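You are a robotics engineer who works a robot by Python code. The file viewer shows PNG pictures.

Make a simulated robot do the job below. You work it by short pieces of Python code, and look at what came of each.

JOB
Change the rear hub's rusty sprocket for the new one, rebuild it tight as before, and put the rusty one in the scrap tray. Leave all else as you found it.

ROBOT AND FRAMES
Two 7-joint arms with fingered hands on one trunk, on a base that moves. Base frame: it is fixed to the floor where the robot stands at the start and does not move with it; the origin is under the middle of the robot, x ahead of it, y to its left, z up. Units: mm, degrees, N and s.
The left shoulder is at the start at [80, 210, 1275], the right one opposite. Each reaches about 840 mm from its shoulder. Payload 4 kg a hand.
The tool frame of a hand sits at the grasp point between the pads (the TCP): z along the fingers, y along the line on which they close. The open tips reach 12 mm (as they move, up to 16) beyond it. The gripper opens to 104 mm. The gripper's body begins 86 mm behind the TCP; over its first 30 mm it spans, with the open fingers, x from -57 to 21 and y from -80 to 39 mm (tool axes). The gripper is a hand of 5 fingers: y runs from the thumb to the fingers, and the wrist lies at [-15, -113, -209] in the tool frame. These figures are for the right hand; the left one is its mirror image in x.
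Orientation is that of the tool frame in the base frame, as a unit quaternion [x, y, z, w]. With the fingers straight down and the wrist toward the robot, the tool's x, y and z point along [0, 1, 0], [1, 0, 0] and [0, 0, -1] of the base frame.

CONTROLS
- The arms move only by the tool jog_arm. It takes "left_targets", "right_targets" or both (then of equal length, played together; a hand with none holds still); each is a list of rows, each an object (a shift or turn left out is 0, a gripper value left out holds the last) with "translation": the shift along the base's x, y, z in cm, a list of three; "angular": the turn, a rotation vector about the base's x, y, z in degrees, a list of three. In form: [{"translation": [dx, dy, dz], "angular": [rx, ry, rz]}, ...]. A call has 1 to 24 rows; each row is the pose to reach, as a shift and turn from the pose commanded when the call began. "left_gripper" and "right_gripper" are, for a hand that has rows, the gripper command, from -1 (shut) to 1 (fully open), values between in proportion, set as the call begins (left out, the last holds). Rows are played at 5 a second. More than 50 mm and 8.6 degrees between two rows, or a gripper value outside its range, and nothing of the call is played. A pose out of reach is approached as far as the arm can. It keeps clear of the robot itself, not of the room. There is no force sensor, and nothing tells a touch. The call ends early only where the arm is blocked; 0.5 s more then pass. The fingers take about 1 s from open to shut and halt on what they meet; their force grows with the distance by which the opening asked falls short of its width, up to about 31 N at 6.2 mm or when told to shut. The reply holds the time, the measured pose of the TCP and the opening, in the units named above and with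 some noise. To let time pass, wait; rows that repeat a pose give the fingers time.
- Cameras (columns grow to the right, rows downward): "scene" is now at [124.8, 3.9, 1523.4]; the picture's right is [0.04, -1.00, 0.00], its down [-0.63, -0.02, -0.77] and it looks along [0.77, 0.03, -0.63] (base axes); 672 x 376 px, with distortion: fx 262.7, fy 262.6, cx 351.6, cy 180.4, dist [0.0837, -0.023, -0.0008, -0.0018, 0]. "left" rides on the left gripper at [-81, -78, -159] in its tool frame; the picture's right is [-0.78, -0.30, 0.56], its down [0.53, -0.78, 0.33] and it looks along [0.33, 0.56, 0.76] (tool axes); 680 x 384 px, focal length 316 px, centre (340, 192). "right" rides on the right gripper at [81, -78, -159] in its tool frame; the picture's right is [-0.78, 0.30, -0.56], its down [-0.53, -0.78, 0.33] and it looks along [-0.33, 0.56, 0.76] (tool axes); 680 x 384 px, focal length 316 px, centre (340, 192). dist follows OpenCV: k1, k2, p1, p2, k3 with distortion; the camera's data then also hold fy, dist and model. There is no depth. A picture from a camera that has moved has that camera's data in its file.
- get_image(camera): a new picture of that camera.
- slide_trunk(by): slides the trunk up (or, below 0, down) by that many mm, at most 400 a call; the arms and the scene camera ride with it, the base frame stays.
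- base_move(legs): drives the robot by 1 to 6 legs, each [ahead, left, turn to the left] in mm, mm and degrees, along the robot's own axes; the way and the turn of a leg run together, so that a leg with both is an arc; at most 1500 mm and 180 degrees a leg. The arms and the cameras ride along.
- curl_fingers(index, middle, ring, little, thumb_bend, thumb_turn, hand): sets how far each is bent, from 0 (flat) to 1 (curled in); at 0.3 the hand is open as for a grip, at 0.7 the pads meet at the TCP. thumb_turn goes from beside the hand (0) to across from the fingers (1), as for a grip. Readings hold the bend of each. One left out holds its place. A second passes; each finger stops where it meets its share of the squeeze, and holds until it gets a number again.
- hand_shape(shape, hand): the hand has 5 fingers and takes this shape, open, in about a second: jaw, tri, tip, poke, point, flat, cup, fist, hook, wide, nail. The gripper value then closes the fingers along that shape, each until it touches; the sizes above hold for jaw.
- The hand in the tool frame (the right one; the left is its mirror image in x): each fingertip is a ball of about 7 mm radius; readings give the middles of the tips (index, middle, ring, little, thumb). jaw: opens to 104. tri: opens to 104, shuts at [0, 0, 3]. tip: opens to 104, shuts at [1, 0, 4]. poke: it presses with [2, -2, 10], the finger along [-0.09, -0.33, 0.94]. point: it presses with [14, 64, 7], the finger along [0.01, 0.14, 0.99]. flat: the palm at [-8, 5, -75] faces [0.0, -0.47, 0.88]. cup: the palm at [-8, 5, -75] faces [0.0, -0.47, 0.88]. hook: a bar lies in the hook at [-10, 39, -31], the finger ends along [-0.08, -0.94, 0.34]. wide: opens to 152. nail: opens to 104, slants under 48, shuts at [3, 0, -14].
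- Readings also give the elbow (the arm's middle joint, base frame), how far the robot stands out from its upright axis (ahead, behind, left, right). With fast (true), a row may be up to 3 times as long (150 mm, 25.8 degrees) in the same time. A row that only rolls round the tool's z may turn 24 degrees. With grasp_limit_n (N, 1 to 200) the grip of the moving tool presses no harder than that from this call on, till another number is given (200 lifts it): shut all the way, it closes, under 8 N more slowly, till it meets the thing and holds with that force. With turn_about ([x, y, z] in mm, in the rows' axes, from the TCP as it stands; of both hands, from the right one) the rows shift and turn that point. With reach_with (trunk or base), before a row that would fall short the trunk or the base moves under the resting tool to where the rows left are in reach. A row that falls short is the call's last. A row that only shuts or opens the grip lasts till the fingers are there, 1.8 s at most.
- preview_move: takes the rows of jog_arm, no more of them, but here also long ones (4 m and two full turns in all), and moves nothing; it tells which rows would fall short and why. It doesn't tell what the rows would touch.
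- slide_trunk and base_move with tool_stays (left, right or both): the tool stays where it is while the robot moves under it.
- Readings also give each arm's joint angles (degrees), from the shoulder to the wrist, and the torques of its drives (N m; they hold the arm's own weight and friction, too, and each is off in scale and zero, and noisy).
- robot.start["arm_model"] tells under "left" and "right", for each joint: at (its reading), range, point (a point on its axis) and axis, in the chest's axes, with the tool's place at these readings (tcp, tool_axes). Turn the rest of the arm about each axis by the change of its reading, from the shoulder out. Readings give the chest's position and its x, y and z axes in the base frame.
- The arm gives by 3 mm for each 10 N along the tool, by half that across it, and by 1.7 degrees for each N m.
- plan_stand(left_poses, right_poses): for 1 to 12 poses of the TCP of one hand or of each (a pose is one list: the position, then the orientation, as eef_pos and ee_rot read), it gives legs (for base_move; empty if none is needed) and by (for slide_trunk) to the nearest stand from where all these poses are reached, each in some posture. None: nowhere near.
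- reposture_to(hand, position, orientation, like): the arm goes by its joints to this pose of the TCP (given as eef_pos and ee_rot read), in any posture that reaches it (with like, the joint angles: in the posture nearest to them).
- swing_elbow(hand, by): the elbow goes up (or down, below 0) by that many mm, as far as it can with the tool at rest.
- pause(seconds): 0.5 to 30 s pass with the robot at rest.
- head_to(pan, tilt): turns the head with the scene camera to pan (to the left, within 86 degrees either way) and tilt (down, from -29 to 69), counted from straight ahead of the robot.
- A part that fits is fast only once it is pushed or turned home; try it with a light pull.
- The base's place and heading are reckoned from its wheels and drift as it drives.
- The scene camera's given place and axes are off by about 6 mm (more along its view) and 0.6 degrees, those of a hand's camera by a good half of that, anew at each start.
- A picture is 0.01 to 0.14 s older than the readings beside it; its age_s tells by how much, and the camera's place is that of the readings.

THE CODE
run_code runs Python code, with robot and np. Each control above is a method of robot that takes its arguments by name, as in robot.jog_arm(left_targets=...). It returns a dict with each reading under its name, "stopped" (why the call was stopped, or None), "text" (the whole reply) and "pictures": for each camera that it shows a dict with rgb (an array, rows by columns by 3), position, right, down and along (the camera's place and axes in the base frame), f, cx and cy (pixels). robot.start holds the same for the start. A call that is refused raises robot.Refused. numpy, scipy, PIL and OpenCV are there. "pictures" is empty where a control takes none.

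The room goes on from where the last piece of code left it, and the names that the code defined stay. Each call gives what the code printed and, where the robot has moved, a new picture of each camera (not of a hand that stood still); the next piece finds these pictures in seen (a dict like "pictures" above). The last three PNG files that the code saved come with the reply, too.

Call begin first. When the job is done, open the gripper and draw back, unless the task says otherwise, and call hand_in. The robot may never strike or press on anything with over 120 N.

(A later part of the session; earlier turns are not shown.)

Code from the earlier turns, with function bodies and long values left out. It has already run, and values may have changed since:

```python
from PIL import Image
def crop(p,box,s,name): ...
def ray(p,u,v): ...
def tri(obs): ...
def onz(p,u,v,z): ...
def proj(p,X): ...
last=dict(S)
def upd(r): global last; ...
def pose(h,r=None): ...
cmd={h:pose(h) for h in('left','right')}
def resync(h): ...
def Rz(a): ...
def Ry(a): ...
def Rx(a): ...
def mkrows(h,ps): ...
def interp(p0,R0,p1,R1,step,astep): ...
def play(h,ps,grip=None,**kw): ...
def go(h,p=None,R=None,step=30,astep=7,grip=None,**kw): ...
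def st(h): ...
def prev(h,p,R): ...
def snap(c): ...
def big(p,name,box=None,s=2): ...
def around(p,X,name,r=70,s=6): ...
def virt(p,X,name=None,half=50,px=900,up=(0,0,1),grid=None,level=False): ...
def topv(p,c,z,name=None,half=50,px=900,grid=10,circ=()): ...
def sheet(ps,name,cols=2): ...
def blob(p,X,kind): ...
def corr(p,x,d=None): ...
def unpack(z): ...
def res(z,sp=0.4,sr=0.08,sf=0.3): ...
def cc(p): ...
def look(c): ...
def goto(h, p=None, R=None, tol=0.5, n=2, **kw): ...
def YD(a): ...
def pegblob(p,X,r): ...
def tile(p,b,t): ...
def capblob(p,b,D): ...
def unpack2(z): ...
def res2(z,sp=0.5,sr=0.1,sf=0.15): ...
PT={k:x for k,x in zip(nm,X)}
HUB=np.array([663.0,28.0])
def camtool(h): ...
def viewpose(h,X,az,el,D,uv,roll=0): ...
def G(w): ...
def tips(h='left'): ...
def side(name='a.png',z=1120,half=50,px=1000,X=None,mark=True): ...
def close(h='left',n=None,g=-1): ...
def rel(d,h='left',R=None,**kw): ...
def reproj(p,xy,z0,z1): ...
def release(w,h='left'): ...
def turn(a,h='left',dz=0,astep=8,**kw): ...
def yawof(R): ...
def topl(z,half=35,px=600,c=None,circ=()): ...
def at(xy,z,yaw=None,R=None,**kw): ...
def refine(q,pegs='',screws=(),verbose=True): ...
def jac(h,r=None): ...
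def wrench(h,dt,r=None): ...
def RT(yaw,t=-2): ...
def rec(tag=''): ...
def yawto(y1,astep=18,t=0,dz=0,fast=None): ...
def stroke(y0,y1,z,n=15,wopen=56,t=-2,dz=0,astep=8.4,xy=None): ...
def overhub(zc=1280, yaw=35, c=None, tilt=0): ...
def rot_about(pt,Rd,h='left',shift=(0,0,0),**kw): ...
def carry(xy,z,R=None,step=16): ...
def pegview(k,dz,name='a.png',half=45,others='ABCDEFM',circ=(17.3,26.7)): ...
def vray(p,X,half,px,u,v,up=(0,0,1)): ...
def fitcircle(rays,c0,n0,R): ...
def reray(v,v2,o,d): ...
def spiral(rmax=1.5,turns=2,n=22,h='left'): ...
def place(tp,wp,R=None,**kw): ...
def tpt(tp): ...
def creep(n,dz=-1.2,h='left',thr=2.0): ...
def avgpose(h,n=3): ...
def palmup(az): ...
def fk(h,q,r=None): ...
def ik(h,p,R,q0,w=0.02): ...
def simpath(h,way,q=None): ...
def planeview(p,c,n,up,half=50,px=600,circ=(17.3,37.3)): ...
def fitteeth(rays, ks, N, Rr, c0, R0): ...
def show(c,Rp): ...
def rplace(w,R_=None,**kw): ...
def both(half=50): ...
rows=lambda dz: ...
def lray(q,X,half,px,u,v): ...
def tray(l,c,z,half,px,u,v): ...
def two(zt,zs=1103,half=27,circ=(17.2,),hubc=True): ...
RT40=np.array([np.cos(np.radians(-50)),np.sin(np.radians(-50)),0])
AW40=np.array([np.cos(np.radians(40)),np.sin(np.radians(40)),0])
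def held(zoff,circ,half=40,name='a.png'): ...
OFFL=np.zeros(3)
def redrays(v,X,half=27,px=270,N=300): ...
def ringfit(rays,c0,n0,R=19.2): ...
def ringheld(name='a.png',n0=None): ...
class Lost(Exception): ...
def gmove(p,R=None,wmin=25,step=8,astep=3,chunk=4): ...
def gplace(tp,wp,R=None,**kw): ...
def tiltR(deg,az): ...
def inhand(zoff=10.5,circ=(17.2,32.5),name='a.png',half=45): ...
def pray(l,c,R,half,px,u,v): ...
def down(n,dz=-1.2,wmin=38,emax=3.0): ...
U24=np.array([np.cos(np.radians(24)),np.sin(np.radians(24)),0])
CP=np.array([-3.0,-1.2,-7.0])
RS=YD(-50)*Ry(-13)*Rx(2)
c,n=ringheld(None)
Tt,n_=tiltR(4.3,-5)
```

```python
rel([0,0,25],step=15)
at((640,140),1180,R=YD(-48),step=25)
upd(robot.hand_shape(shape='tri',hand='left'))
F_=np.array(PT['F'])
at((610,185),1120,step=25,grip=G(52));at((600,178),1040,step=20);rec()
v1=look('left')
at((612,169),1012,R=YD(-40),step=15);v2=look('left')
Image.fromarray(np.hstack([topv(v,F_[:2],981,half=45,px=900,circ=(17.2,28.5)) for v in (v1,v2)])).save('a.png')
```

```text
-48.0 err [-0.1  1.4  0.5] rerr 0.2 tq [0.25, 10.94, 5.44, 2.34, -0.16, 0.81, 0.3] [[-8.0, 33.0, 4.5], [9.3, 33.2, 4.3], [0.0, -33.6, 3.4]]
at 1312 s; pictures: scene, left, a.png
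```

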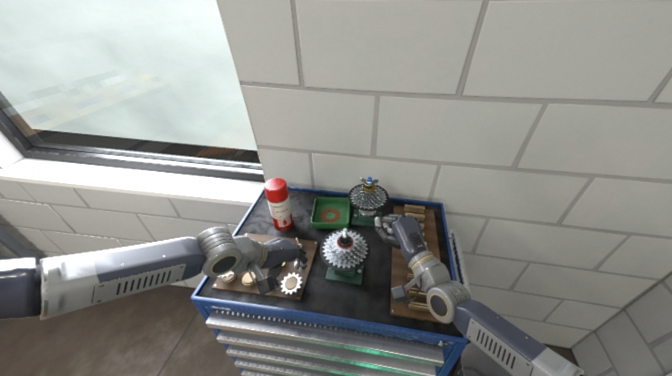

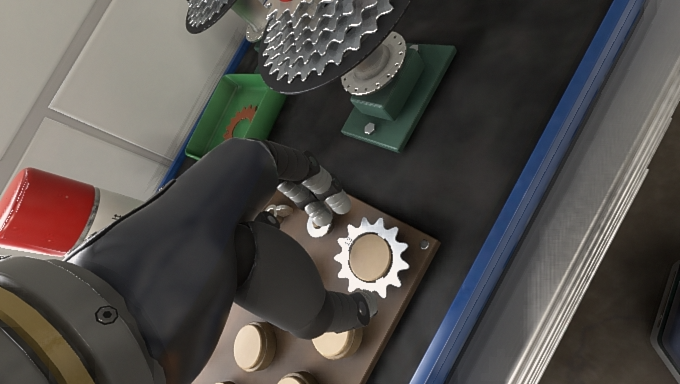

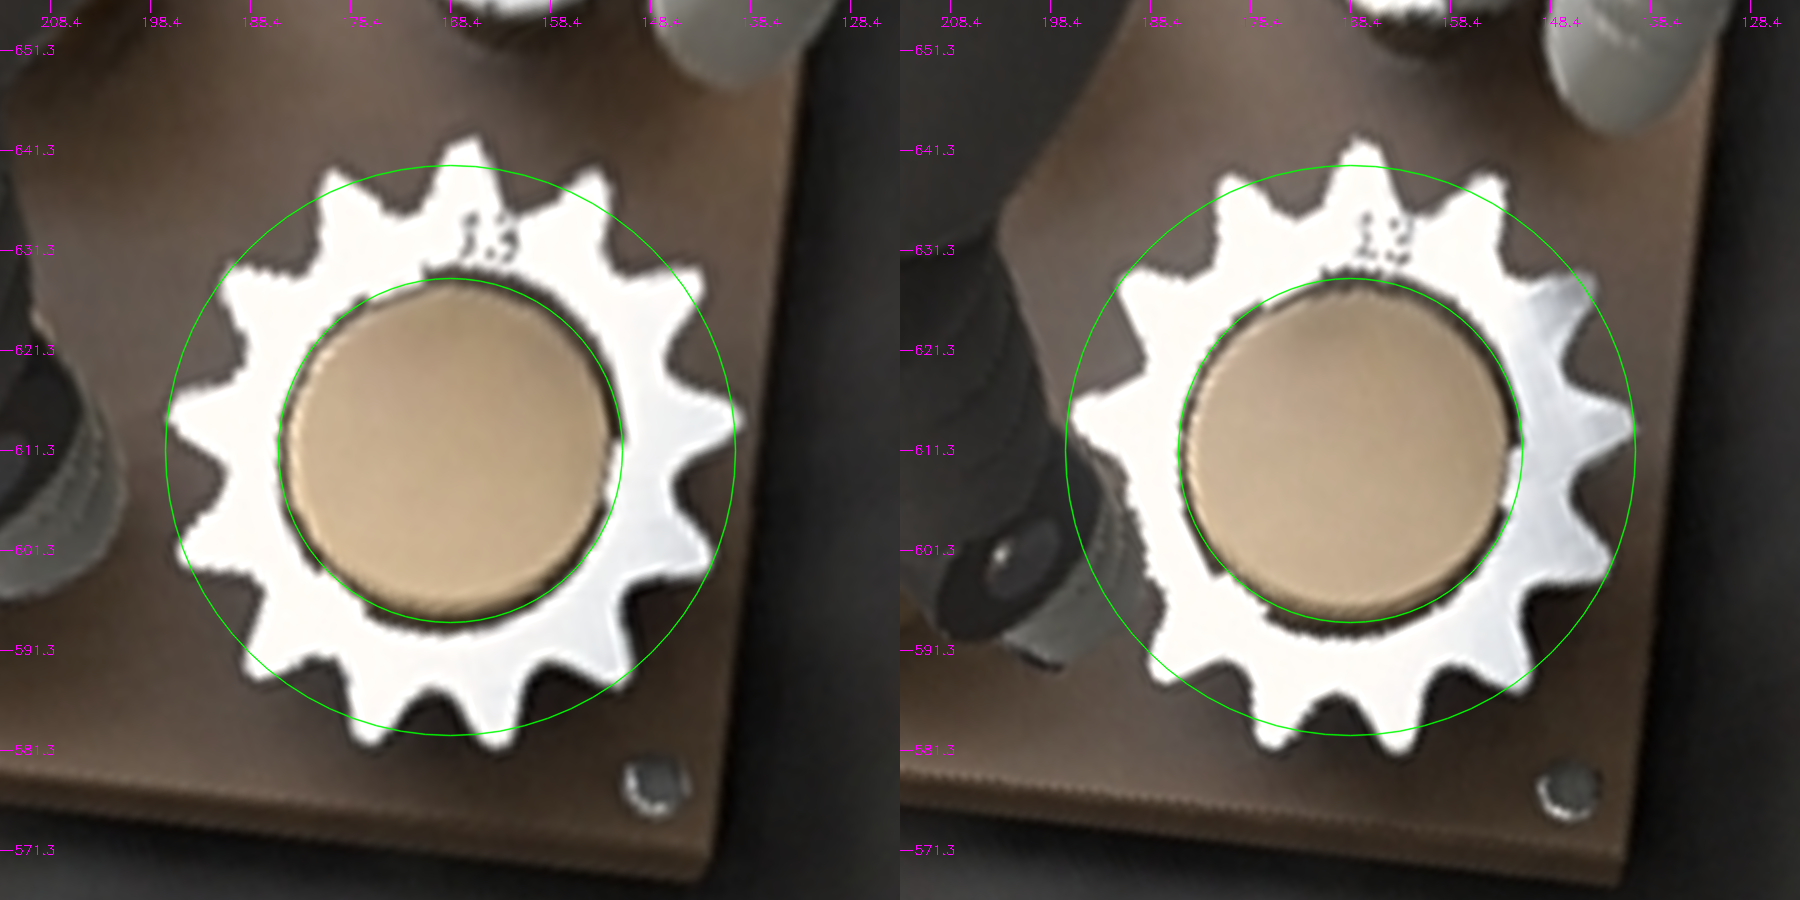

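```python
t1=[(465,139),(333,171),(226,274),(168,413),(181,560),(253,677),(368,743),(498,747),(622,685),(711,566),(744,417),(698,274),(598,172)]
t2=[(1363,140),(1228,176),(1123,276),(1070,413),(1160,682),(1271,749),(1400,753),(1523,690),(1610,571),(1636,425),(1590,277),(1494,176)]
k2=[0,1,2,3,5,6,7,8,9,10,11,12]
r1=[tray(v1,F_[:2],981,45,900,u,v) for u,v in t1];r2=[tray(v2,F_[:2],981,45,900,u-900,v) for u,v in t2]
for Rr in (28.6,29):
  for r_,k_ in ((r1,range(13)),(r2,k2),(r1+r2,list(range(13))+k2)):
    c,Rp=fitteeth(r_,list(k_),13,Rr,F_,Rz(-3)*Ry(-6));show(c,Rp)
print(pose('left')[0],cmd['left'][0])
```

```text
rms 0.26
c [611.3 168.4 980.6] tilt 11.5 downhill az 146 tooth0 az -2.8
rms 0.23
c [610.9 168.6 980.4] tilt 11.5 downhill az 149 tooth0 az -3.1
rms 0.33
c [611.  168.5 980.7] tilt 11.3 downhill az 147 tooth0 az -3.0
rms 0.27
c [613.1 168.2 977.5] tilt 11.5 downhill az 146 tooth0 az -2.8
rms 0.23
c [612.6 168.7 977.7] tilt 11.5 downhill az 149 tooth0 az -3.1
rms 0.39
c [612.2 168.5 978.6] tilt 10.9 downhill az 145 tooth0 az -3.0
[ 611.3  170.  1013.5] [ 612.  169. 1012.]
at 1312 s; pictures: none, as the robot has not moved
```

```python
Tt,n13=tiltR(10.3,147);R13=Tt*YD(-44.5);c13=np.array([611.0,168.5,980.8])
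OFFL=np.array([0.8,-0.7,-0.6])
gmove(c13+n13*25,R13,wmin=0,step=8);release(50);gmove(c13+n13*12,wmin=0,step=4);rec()
l,c=inhand(12,circ=(17.2,28.6))
```

```text
-44.7 err [ 1.2  0.3 -1. ] rerr 0.1 tq [0.93, 9.39, 5.35, 3.14, -0.27, 0.93, 0.29] [[-8.1, 32.2, 3.5], [8.4, 32.2, 3.4], [-0.3, -33.2, 2.8]]
plane centre [612.3 168.9 979.8]
at 1316 s; pictures: scene, left, a.png
```

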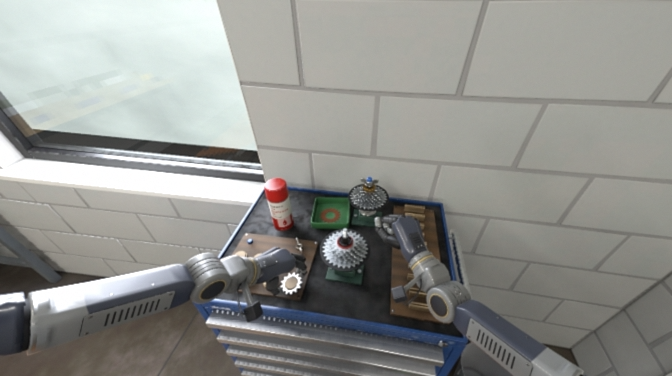

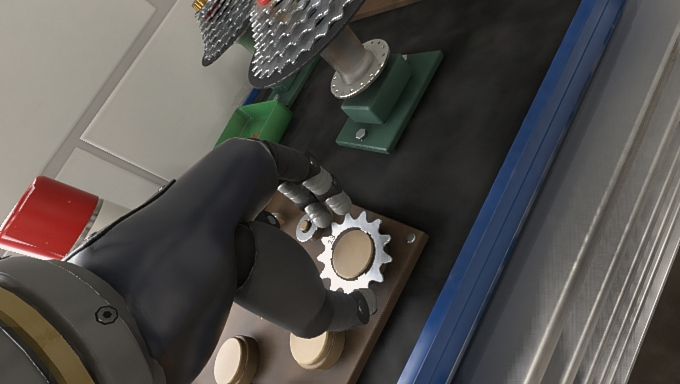

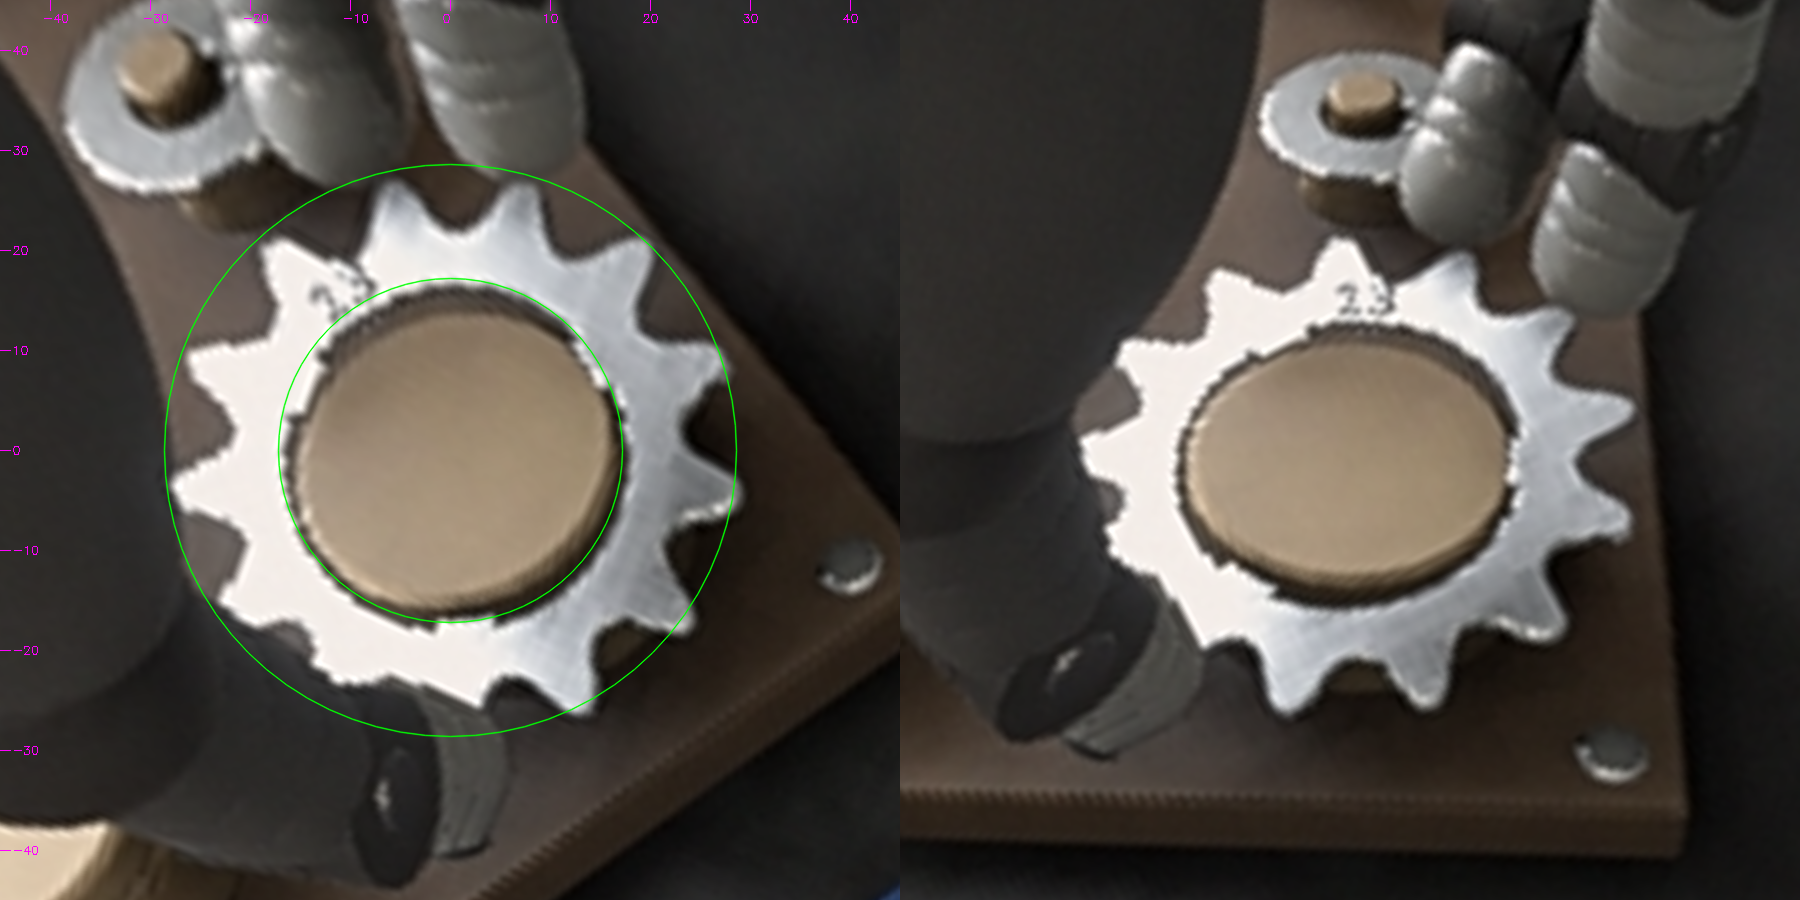

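```python
Rc=cmd['left'][1]
rel(Rc.apply([-0.6,-0.7,2.0]));rec();rel(Rc.apply([0,0,2.2]));rec()
close('left',10);rec()
inhand(10.5,circ=(17.2,28.6),name='b.png')
gmove(cmd['left'][0]-OFFL+n13*5,wmin=33,step=1.7);gmove(cmd['left'][0]-OFFL+[0,0,7],wmin=33,step=2.5);rec()
l,c=inhand(11.3,circ=(17.2,28.6))
```

```text
-44.7 err [ 0.2 -0.5 -0.5] rerr 0.1 tq [0.48, 8.98, 4.29, 2.74, -0.26, 0.86, 0.18] [[-8.1, 32.2, 3.5], [8.4, 32.2, 3.4], [-0.3, -33.2, 2.8]]
 -44.7 err [-0.8 -1.6  1.8] rerr 0.2 tq [0.13, 8.59, 3.94, 2.82, -0.25, 0.61, 0.26] [[-8.5, 32.7, 4.7], [7.5, 33.0, 4.1], [0.0, -33.9, 3.4]]
closed w 47.5 tips [[-8.6, 30.9, 3.9], [8.9, 30.2, 2.9]] [0.7, -30.7, 3.0]
 -44.7 err [-1.  -1.3  2.8] rerr 0.2 tq [0.16, 8.44, 3.33, 2.11, -0.31, 0.37, 0.23] [[-8.6, 30.9, 3.9], [8.9, 30.2, 2.9], [0.7, -30.7, 3.0]]
plane centre [609.5 167.  980.8]
 -44.7 err [-0.8 -0.7 -1.4] rerr 0.1 tq [0.77, 9.41, 5.2, 3.19, -0.29, 0.96, 0.3] [[-8.6, 24.9, 4.1], [9.2, 28.0, 4.3], [0.9, -27.0, 3.0]]
plane centre [609.1 168.  987.7]
at 1321 s; pictures: scene, left, b.png, a.png
```

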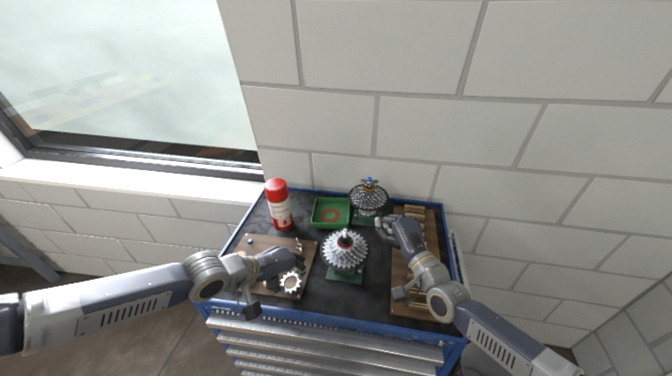

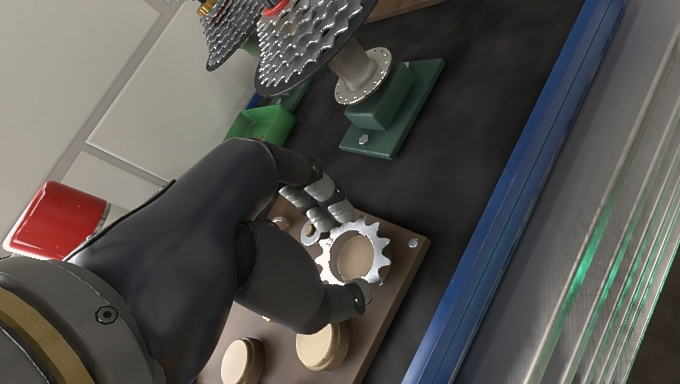

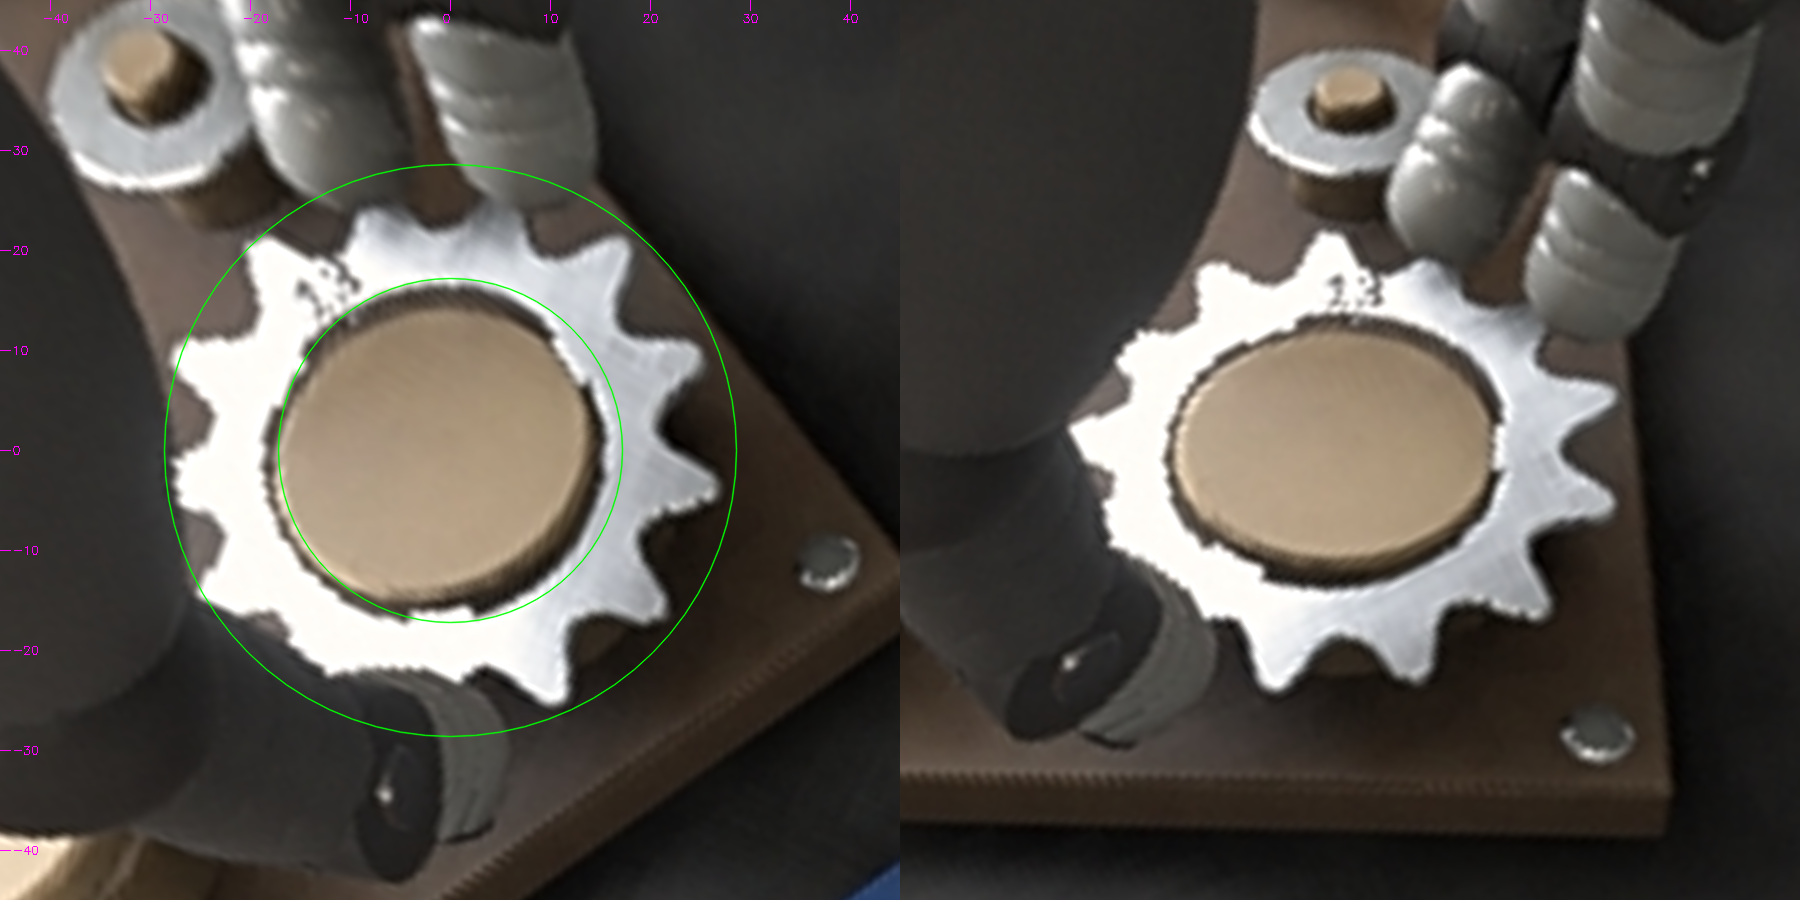

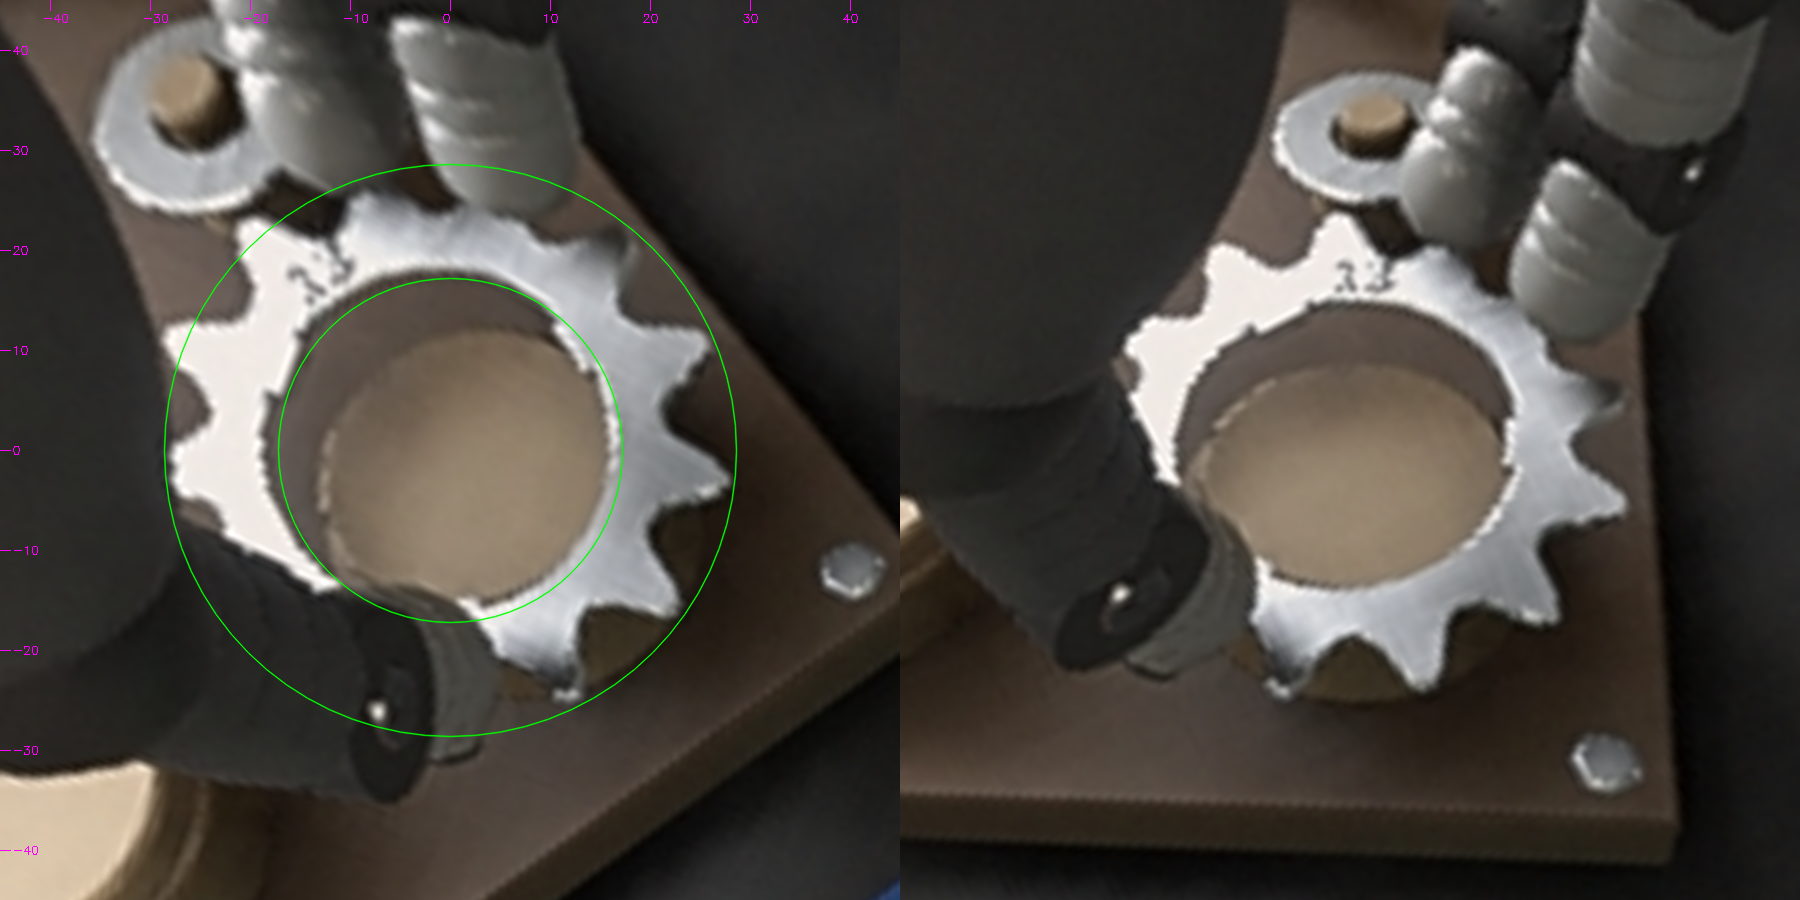

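```python
CP=np.array([1.3,1.2,11.2]);Rk=YD(-42)
ims=[l['rgb'][190:330,290:420]]
gplace(CP,[F_[0],F_[1],990],Rk,wmin=35,astep=2);rec()
for d in ([0,8,0],[0,-8,0],[8,0,0],[-8,0,0],[0,0,8],[0,0,-8])*2:
    gmove(cmd['left'][0]-OFFL+d,wmin=35)
rec();ims.append(look('left')['rgb'][190:330,290:420])
upd(robot.pause(seconds=6));rec();ims.append(look('left')['rgb'][190:330,290:420])
Image.fromarray(np.hstack(ims)).resize((1950,700),Image.BICUBIC).save('a.png')
```

```text
-42.0 err [-0.5 -1.2 -0.6] rerr -0.1 tq [0.87, 10.78, 4.89, 2.7, -0.31, 0.9, 0.33] [[-8.6, 24.9, 4.1], [9.2, 28.0, 4.3], [0.9, -27.0, 3.0]]
 -42.0 err [ 1.9 -0.8  0.2] rerr 0.1 tq [0.25, 10.11, 5.25, 2.01, -0.27, 0.97, 0.19] [[-8.6, 24.9, 4.1], [9.2, 28.0, 4.3], [0.9, -27.0, 3.0]]
 -42.0 err [ 2.1 -0.9  0.4] rerr 0.1 tq [0.55, 10.95, 4.99, 2.17, -0.22, 0.89, 0.26] [[-8.6, 24.9, 4.1], [9.2, 28.0, 4.3], [0.9, -27.0, 3.0]]
at 1337 s; pictures: scene, left, a.png
```

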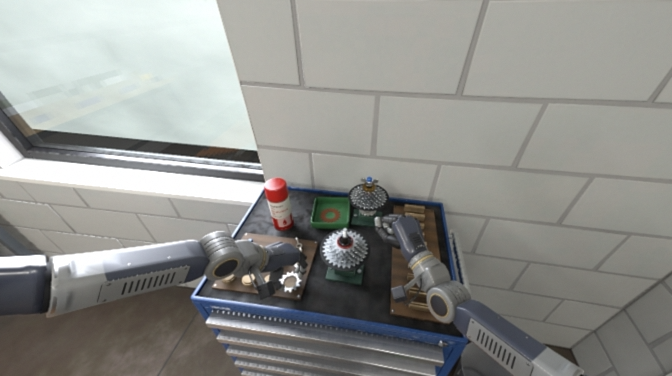

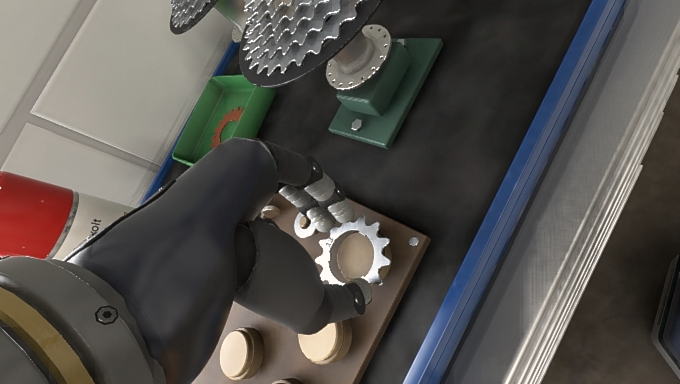

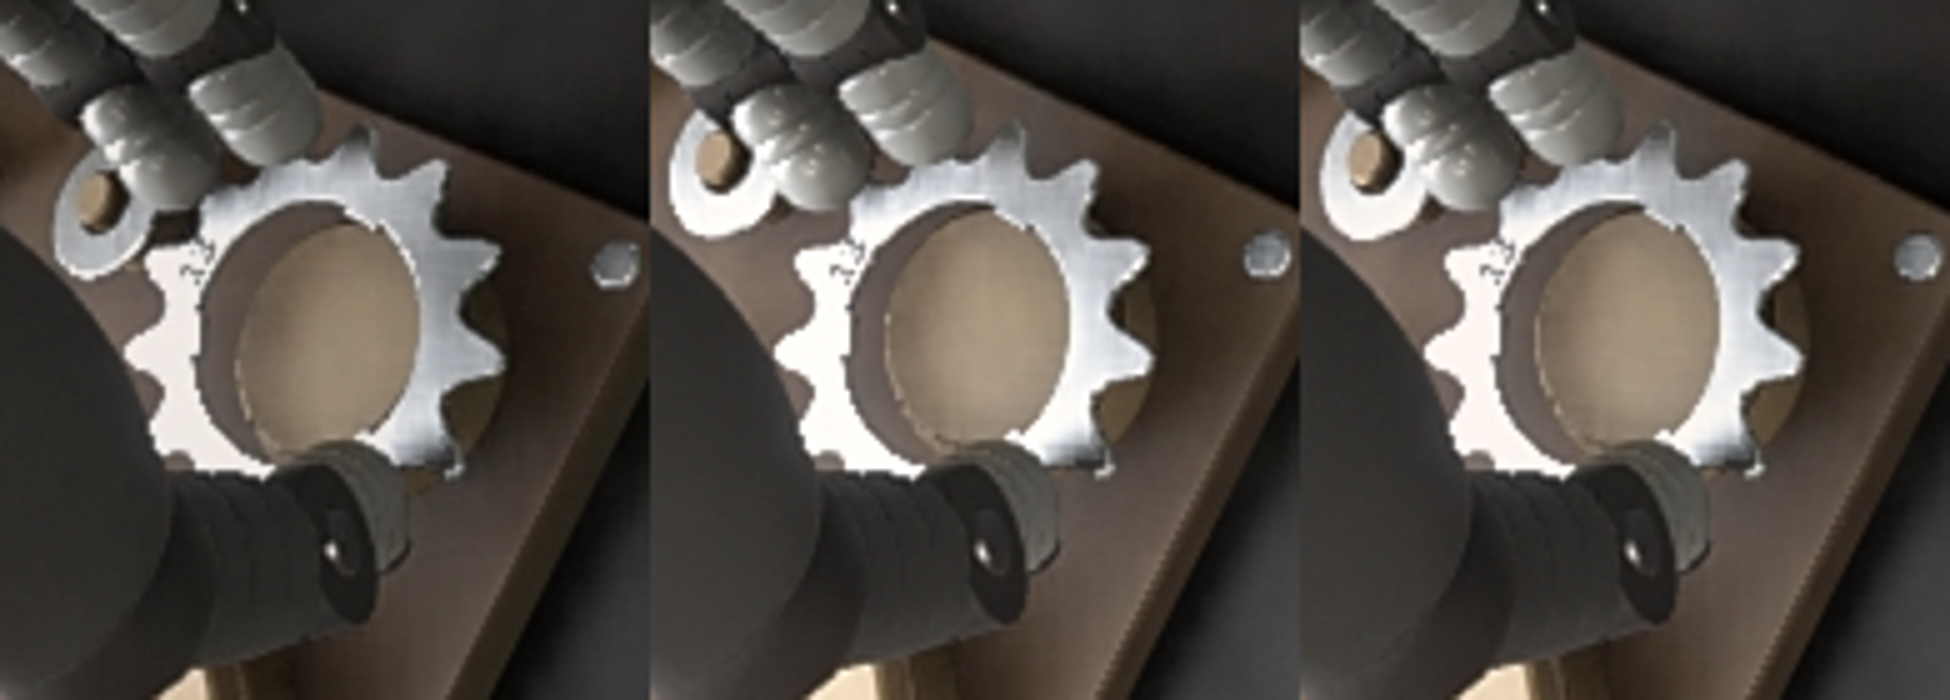

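```python
gplace(CP,[615,185,1040],wmin=36,step=9,chunk=6)
gplace(CP,[630,160,1150],wmin=36,step=10,chunk=6)
gplace(CP,[*HUB,1150],wmin=36,step=10,chunk=6);rec()
gplace(CP,[*HUB,1120],wmin=36,step=6);gplace(CP,[*HUB,1104.5],wmin=36,step=4);rec()
l,q=two(tpt(CP)[2],circ=(17.2,));print(tpt(CP))
```

```text
-42.0 err [ 0.3 -0.1 -1.1] rerr 0.1 tq [0.84, 11.87, 5.66, 0.19, -0.43, 0.89, 0.27] [[-8.6, 24.9, 4.1], [9.2, 28.0, 4.3], [1.0, -25.7, 3.1]]
 -42.0 err [-0.4 -1.4 -1.3] rerr 0.1 tq [0.14, 12.2, 5.56, 0.54, -0.48, 0.9, 0.32] [[-8.6, 24.9, 4.1], [9.2, 28.0, 4.3], [1.0, -25.7, 3.1]]
[ 662.6   26.6 1103.2]
at 1350 s; pictures: scene, left, a.png
```

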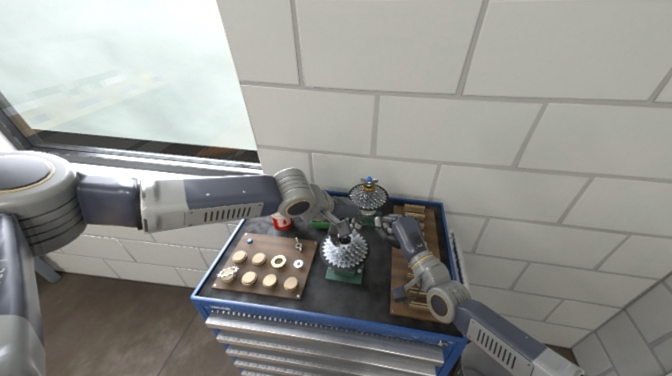

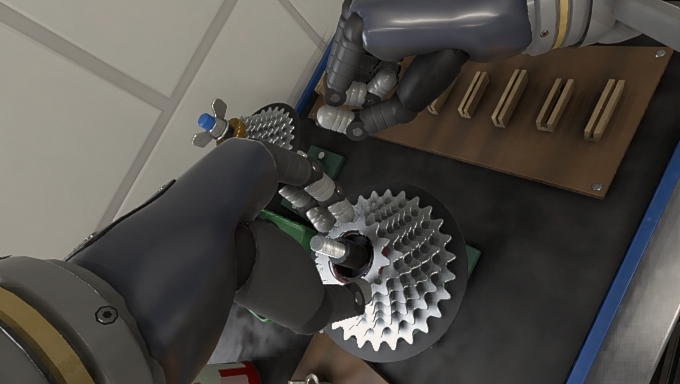

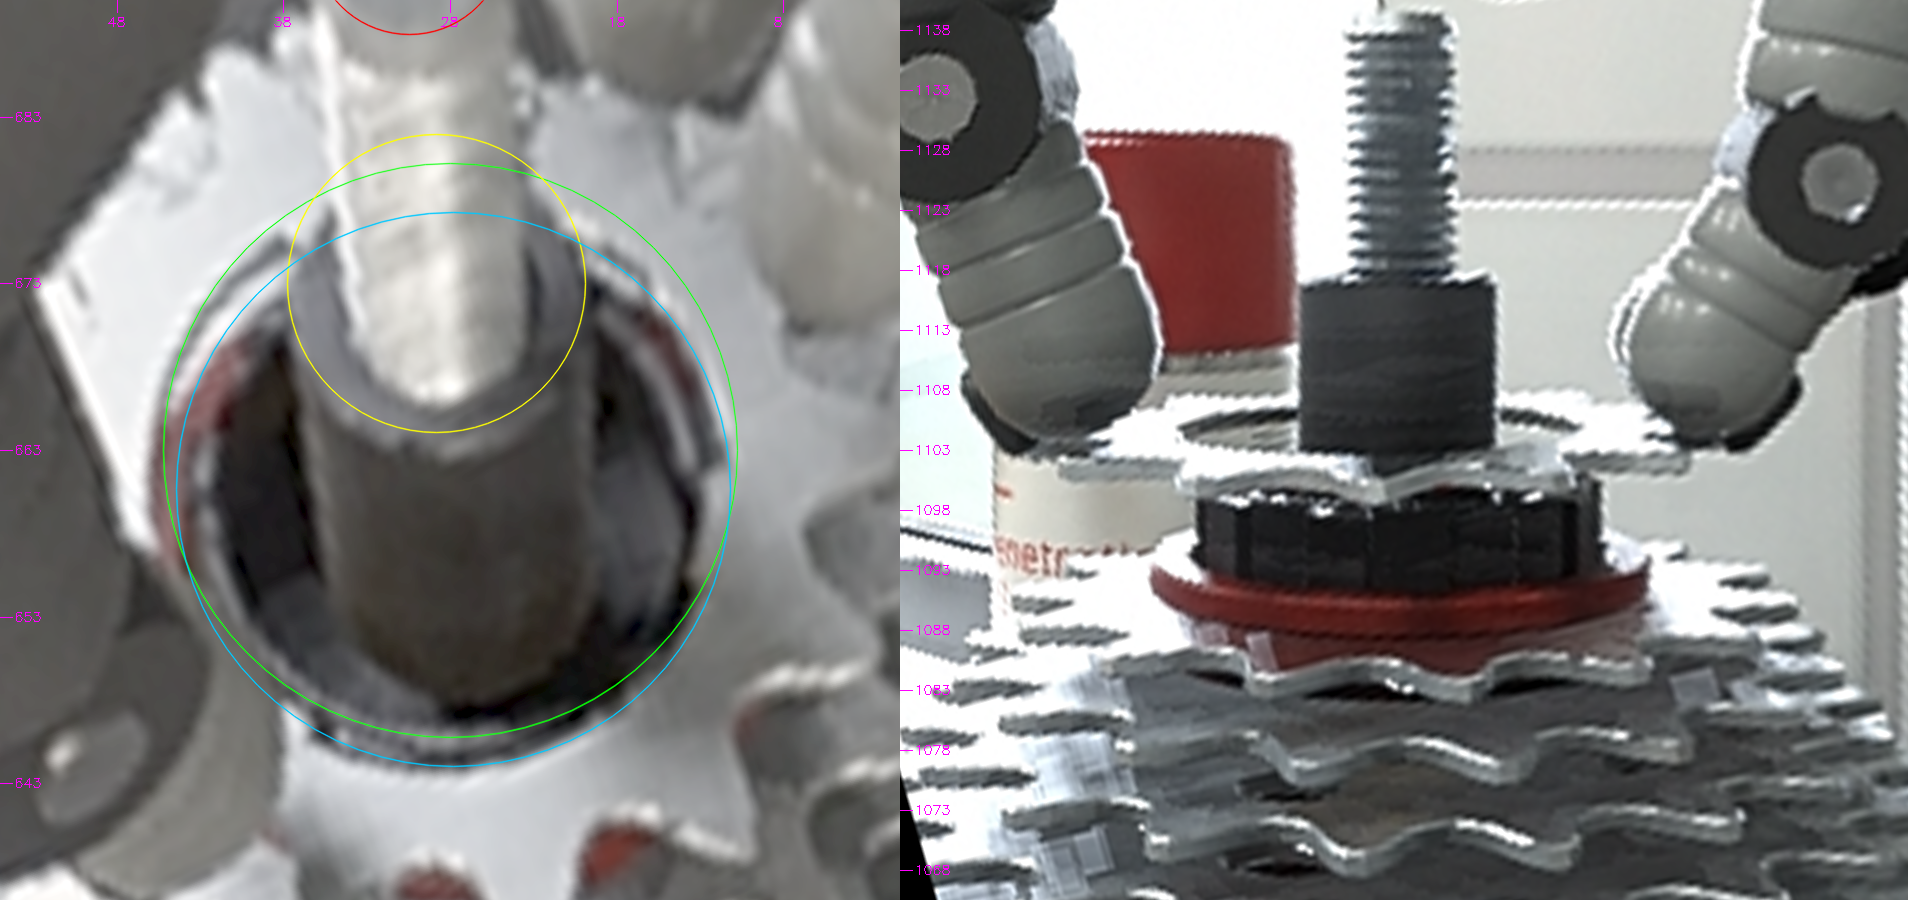

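```python
rot_about(np.array([*HUB,1104.]),Rz(0.7),shift=(1.0,-1.3,0))
down(5,wmin=33,emax=1.2)
l,q=two(tpt(CP)[2],circ=(17.2,));print(tpt(CP))
```

```text
-41.3 err [-1.  -1.5  0.1] rerr -0.2 tq [0.87, 11.85, 5.35, 0.22, -0.34, 0.93, 0.26] [[-8.6, 24.9, 4.1], [9.2, 28.0, 4.3], [1.0, -25.7, 3.1]]
 -41.3 err [-0.5 -0.5  0.9] rerr -0.0 tq [0.07, 11.97, 5.54, -0.03, -0.43, 0.81, 0.26] [[-8.6, 24.9, 4.1], [9.2, 28.0, 4.3], [1.0, -25.7, 3.1]]
 -41.3 err [-1.  -2.3 -0.5] rerr -0.2 tq [-0.22, 11.59, 5.21, 0.69, -0.44, 0.71, 0.28] [[-8.6, 24.9, 4.1], [9.2, 28.0, 4.3], [1.7, -27.2, 2.9]]
 -41.3 err [-0.9 -2.   0.7] rerr -0.2 tq [1.25, 11.43, 5.23, 0.2, -0.36, 0.58, 0.21] [[-8.6, 24.9, 4.1], [9.2, 28.0, 4.3], [0.8, -25.6, 3.4]]
 -41.3 err [ 0.1 -1.6  1.9] rerr -0.2 tq [-0.15, 10.5, 3.79, 0.03, -0.45, 0.49, 0.31] [[-8.6, 24.9, 4.1], [9.2, 28.0, 4.3], [0.7, -27.3, 2.8]]
halt
[ 664.2   25.1 1100.4]
at 1353 s; pictures: scene, left, a.png
```

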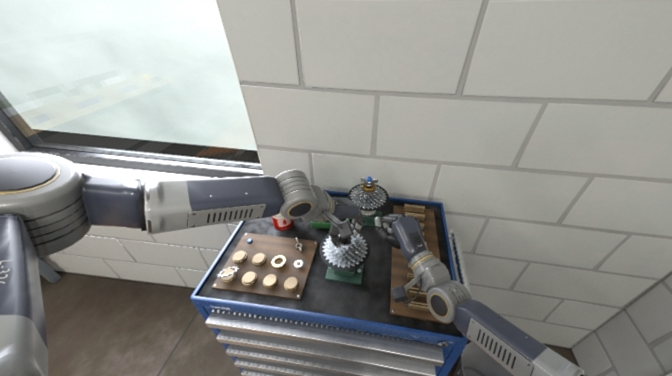

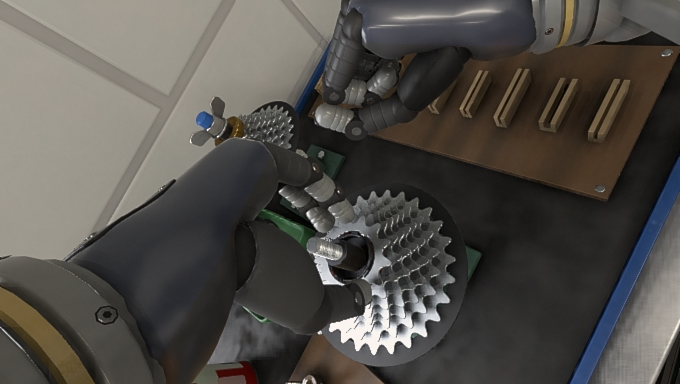

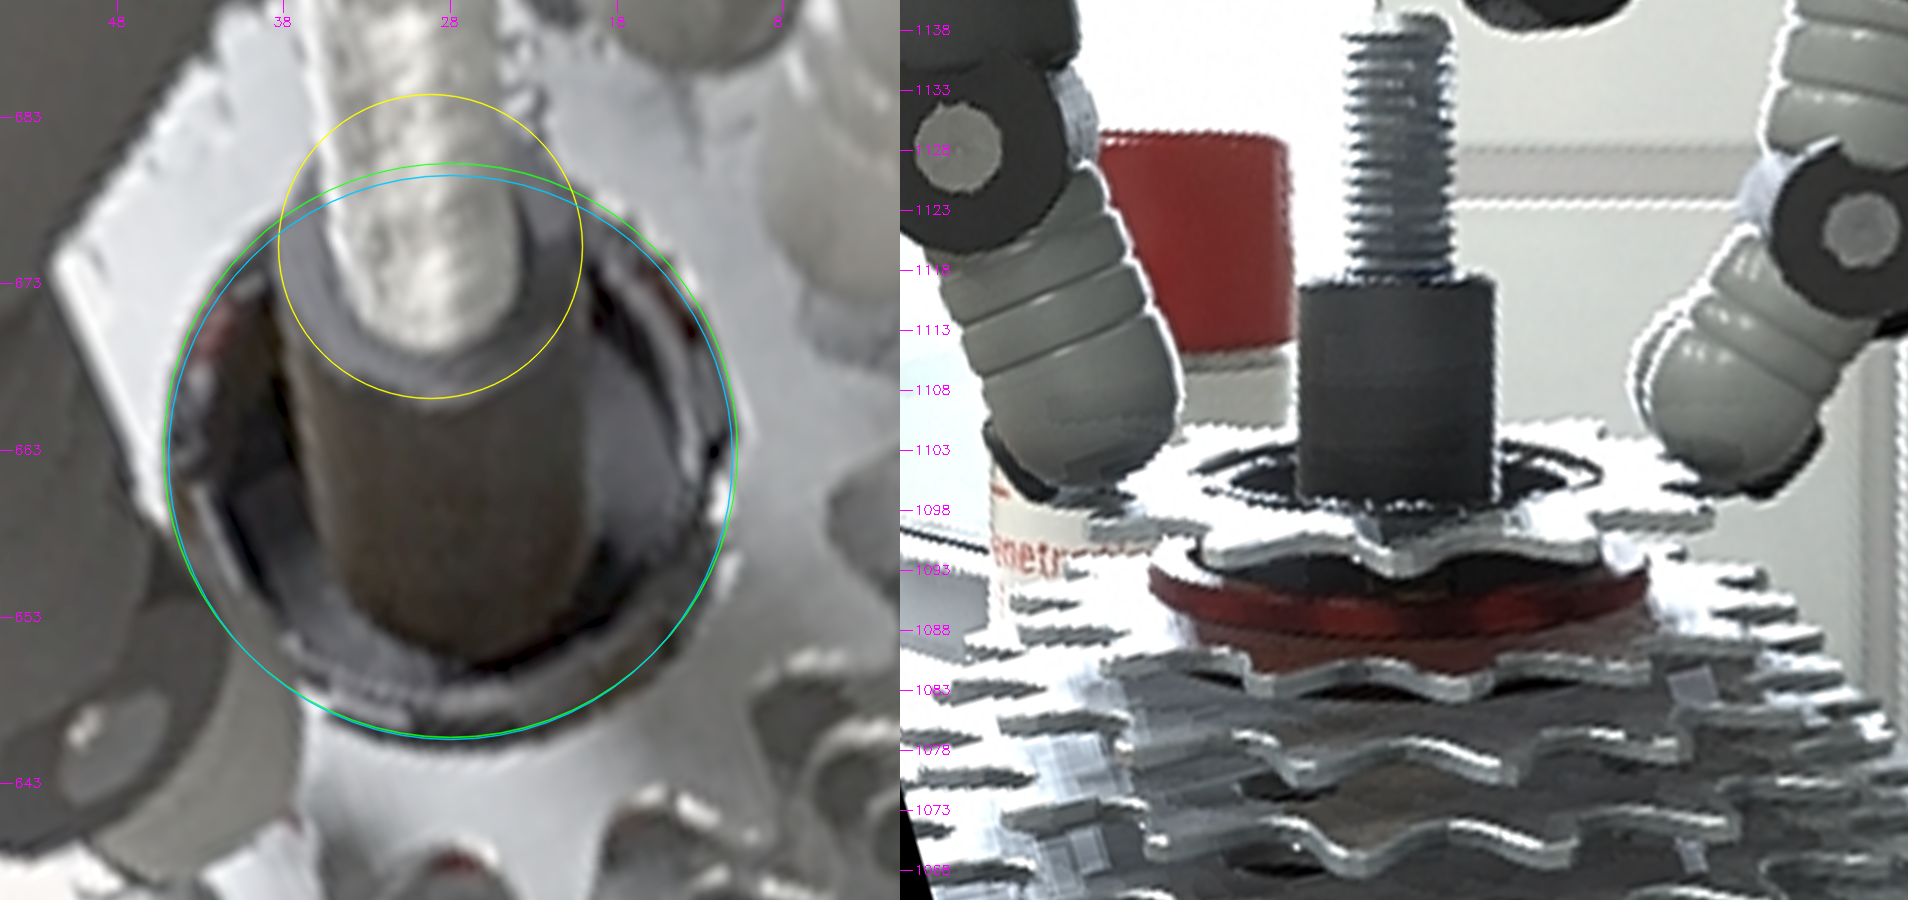

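```python
def load():
    t=last['left_joint torques'];return t[1]+t[2]+2*t[5]
rel(0.7*U24+[0,0,0.5]);rec();print(load())
pc=np.array([*HUB,1100.])
for a in (-1.5,-1.5,3,1.5,1.5):
    if load()>18.6: print('free');break
    rot_about(pc,Rz(a));rec(a);print(load())
l,q=two(tpt(CP)[2],circ=(17.2,));print(tpt(CP))
```

```text
-41.3 err [-0.6 -1.8  1.5] rerr -0.2 tq [0.89, 11.13, 4.42, 0.48, -0.36, 0.26, 0.21] [[-8.6, 24.9, 4.1], [9.2, 28.0, 4.3], [0.7, -27.3, 2.8]]
16.07
-1.5 -42.8 err [-0.2 -1.5  1.4] rerr 0.1 tq [1.04, 10.8, 4.55, -0.19, -0.43, 0.48, 0.21] [[-8.6, 24.9, 4.1], [9.2, 28.0, 4.3], [0.3, -27.2, 2.5]]
16.310000000000002
-1.5 -44.3 err [-0.1 -1.4  0.4] rerr -0.1 tq [1.27, 11.44, 4.56, 0.09, -0.49, 0.48, 0.12] [[-8.6, 24.9, 4.1], [9.2, 28.0, 4.3], [0.3, -27.2, 2.5]]
16.96
3 -41.3 err [ 0.9 -1.7 -2.3] rerr 0.2 tq [0.21, 12.6, 5.82, 0.61, -0.49, 0.69, 0.26] [[-8.6, 24.9, 4.1], [9.2, 28.0, 4.3], [0.3, -27.2, 2.5]]
19.8
free
[ 665.6   25.3 1096.7]
at 1355 s; pictures: scene, a.png
```

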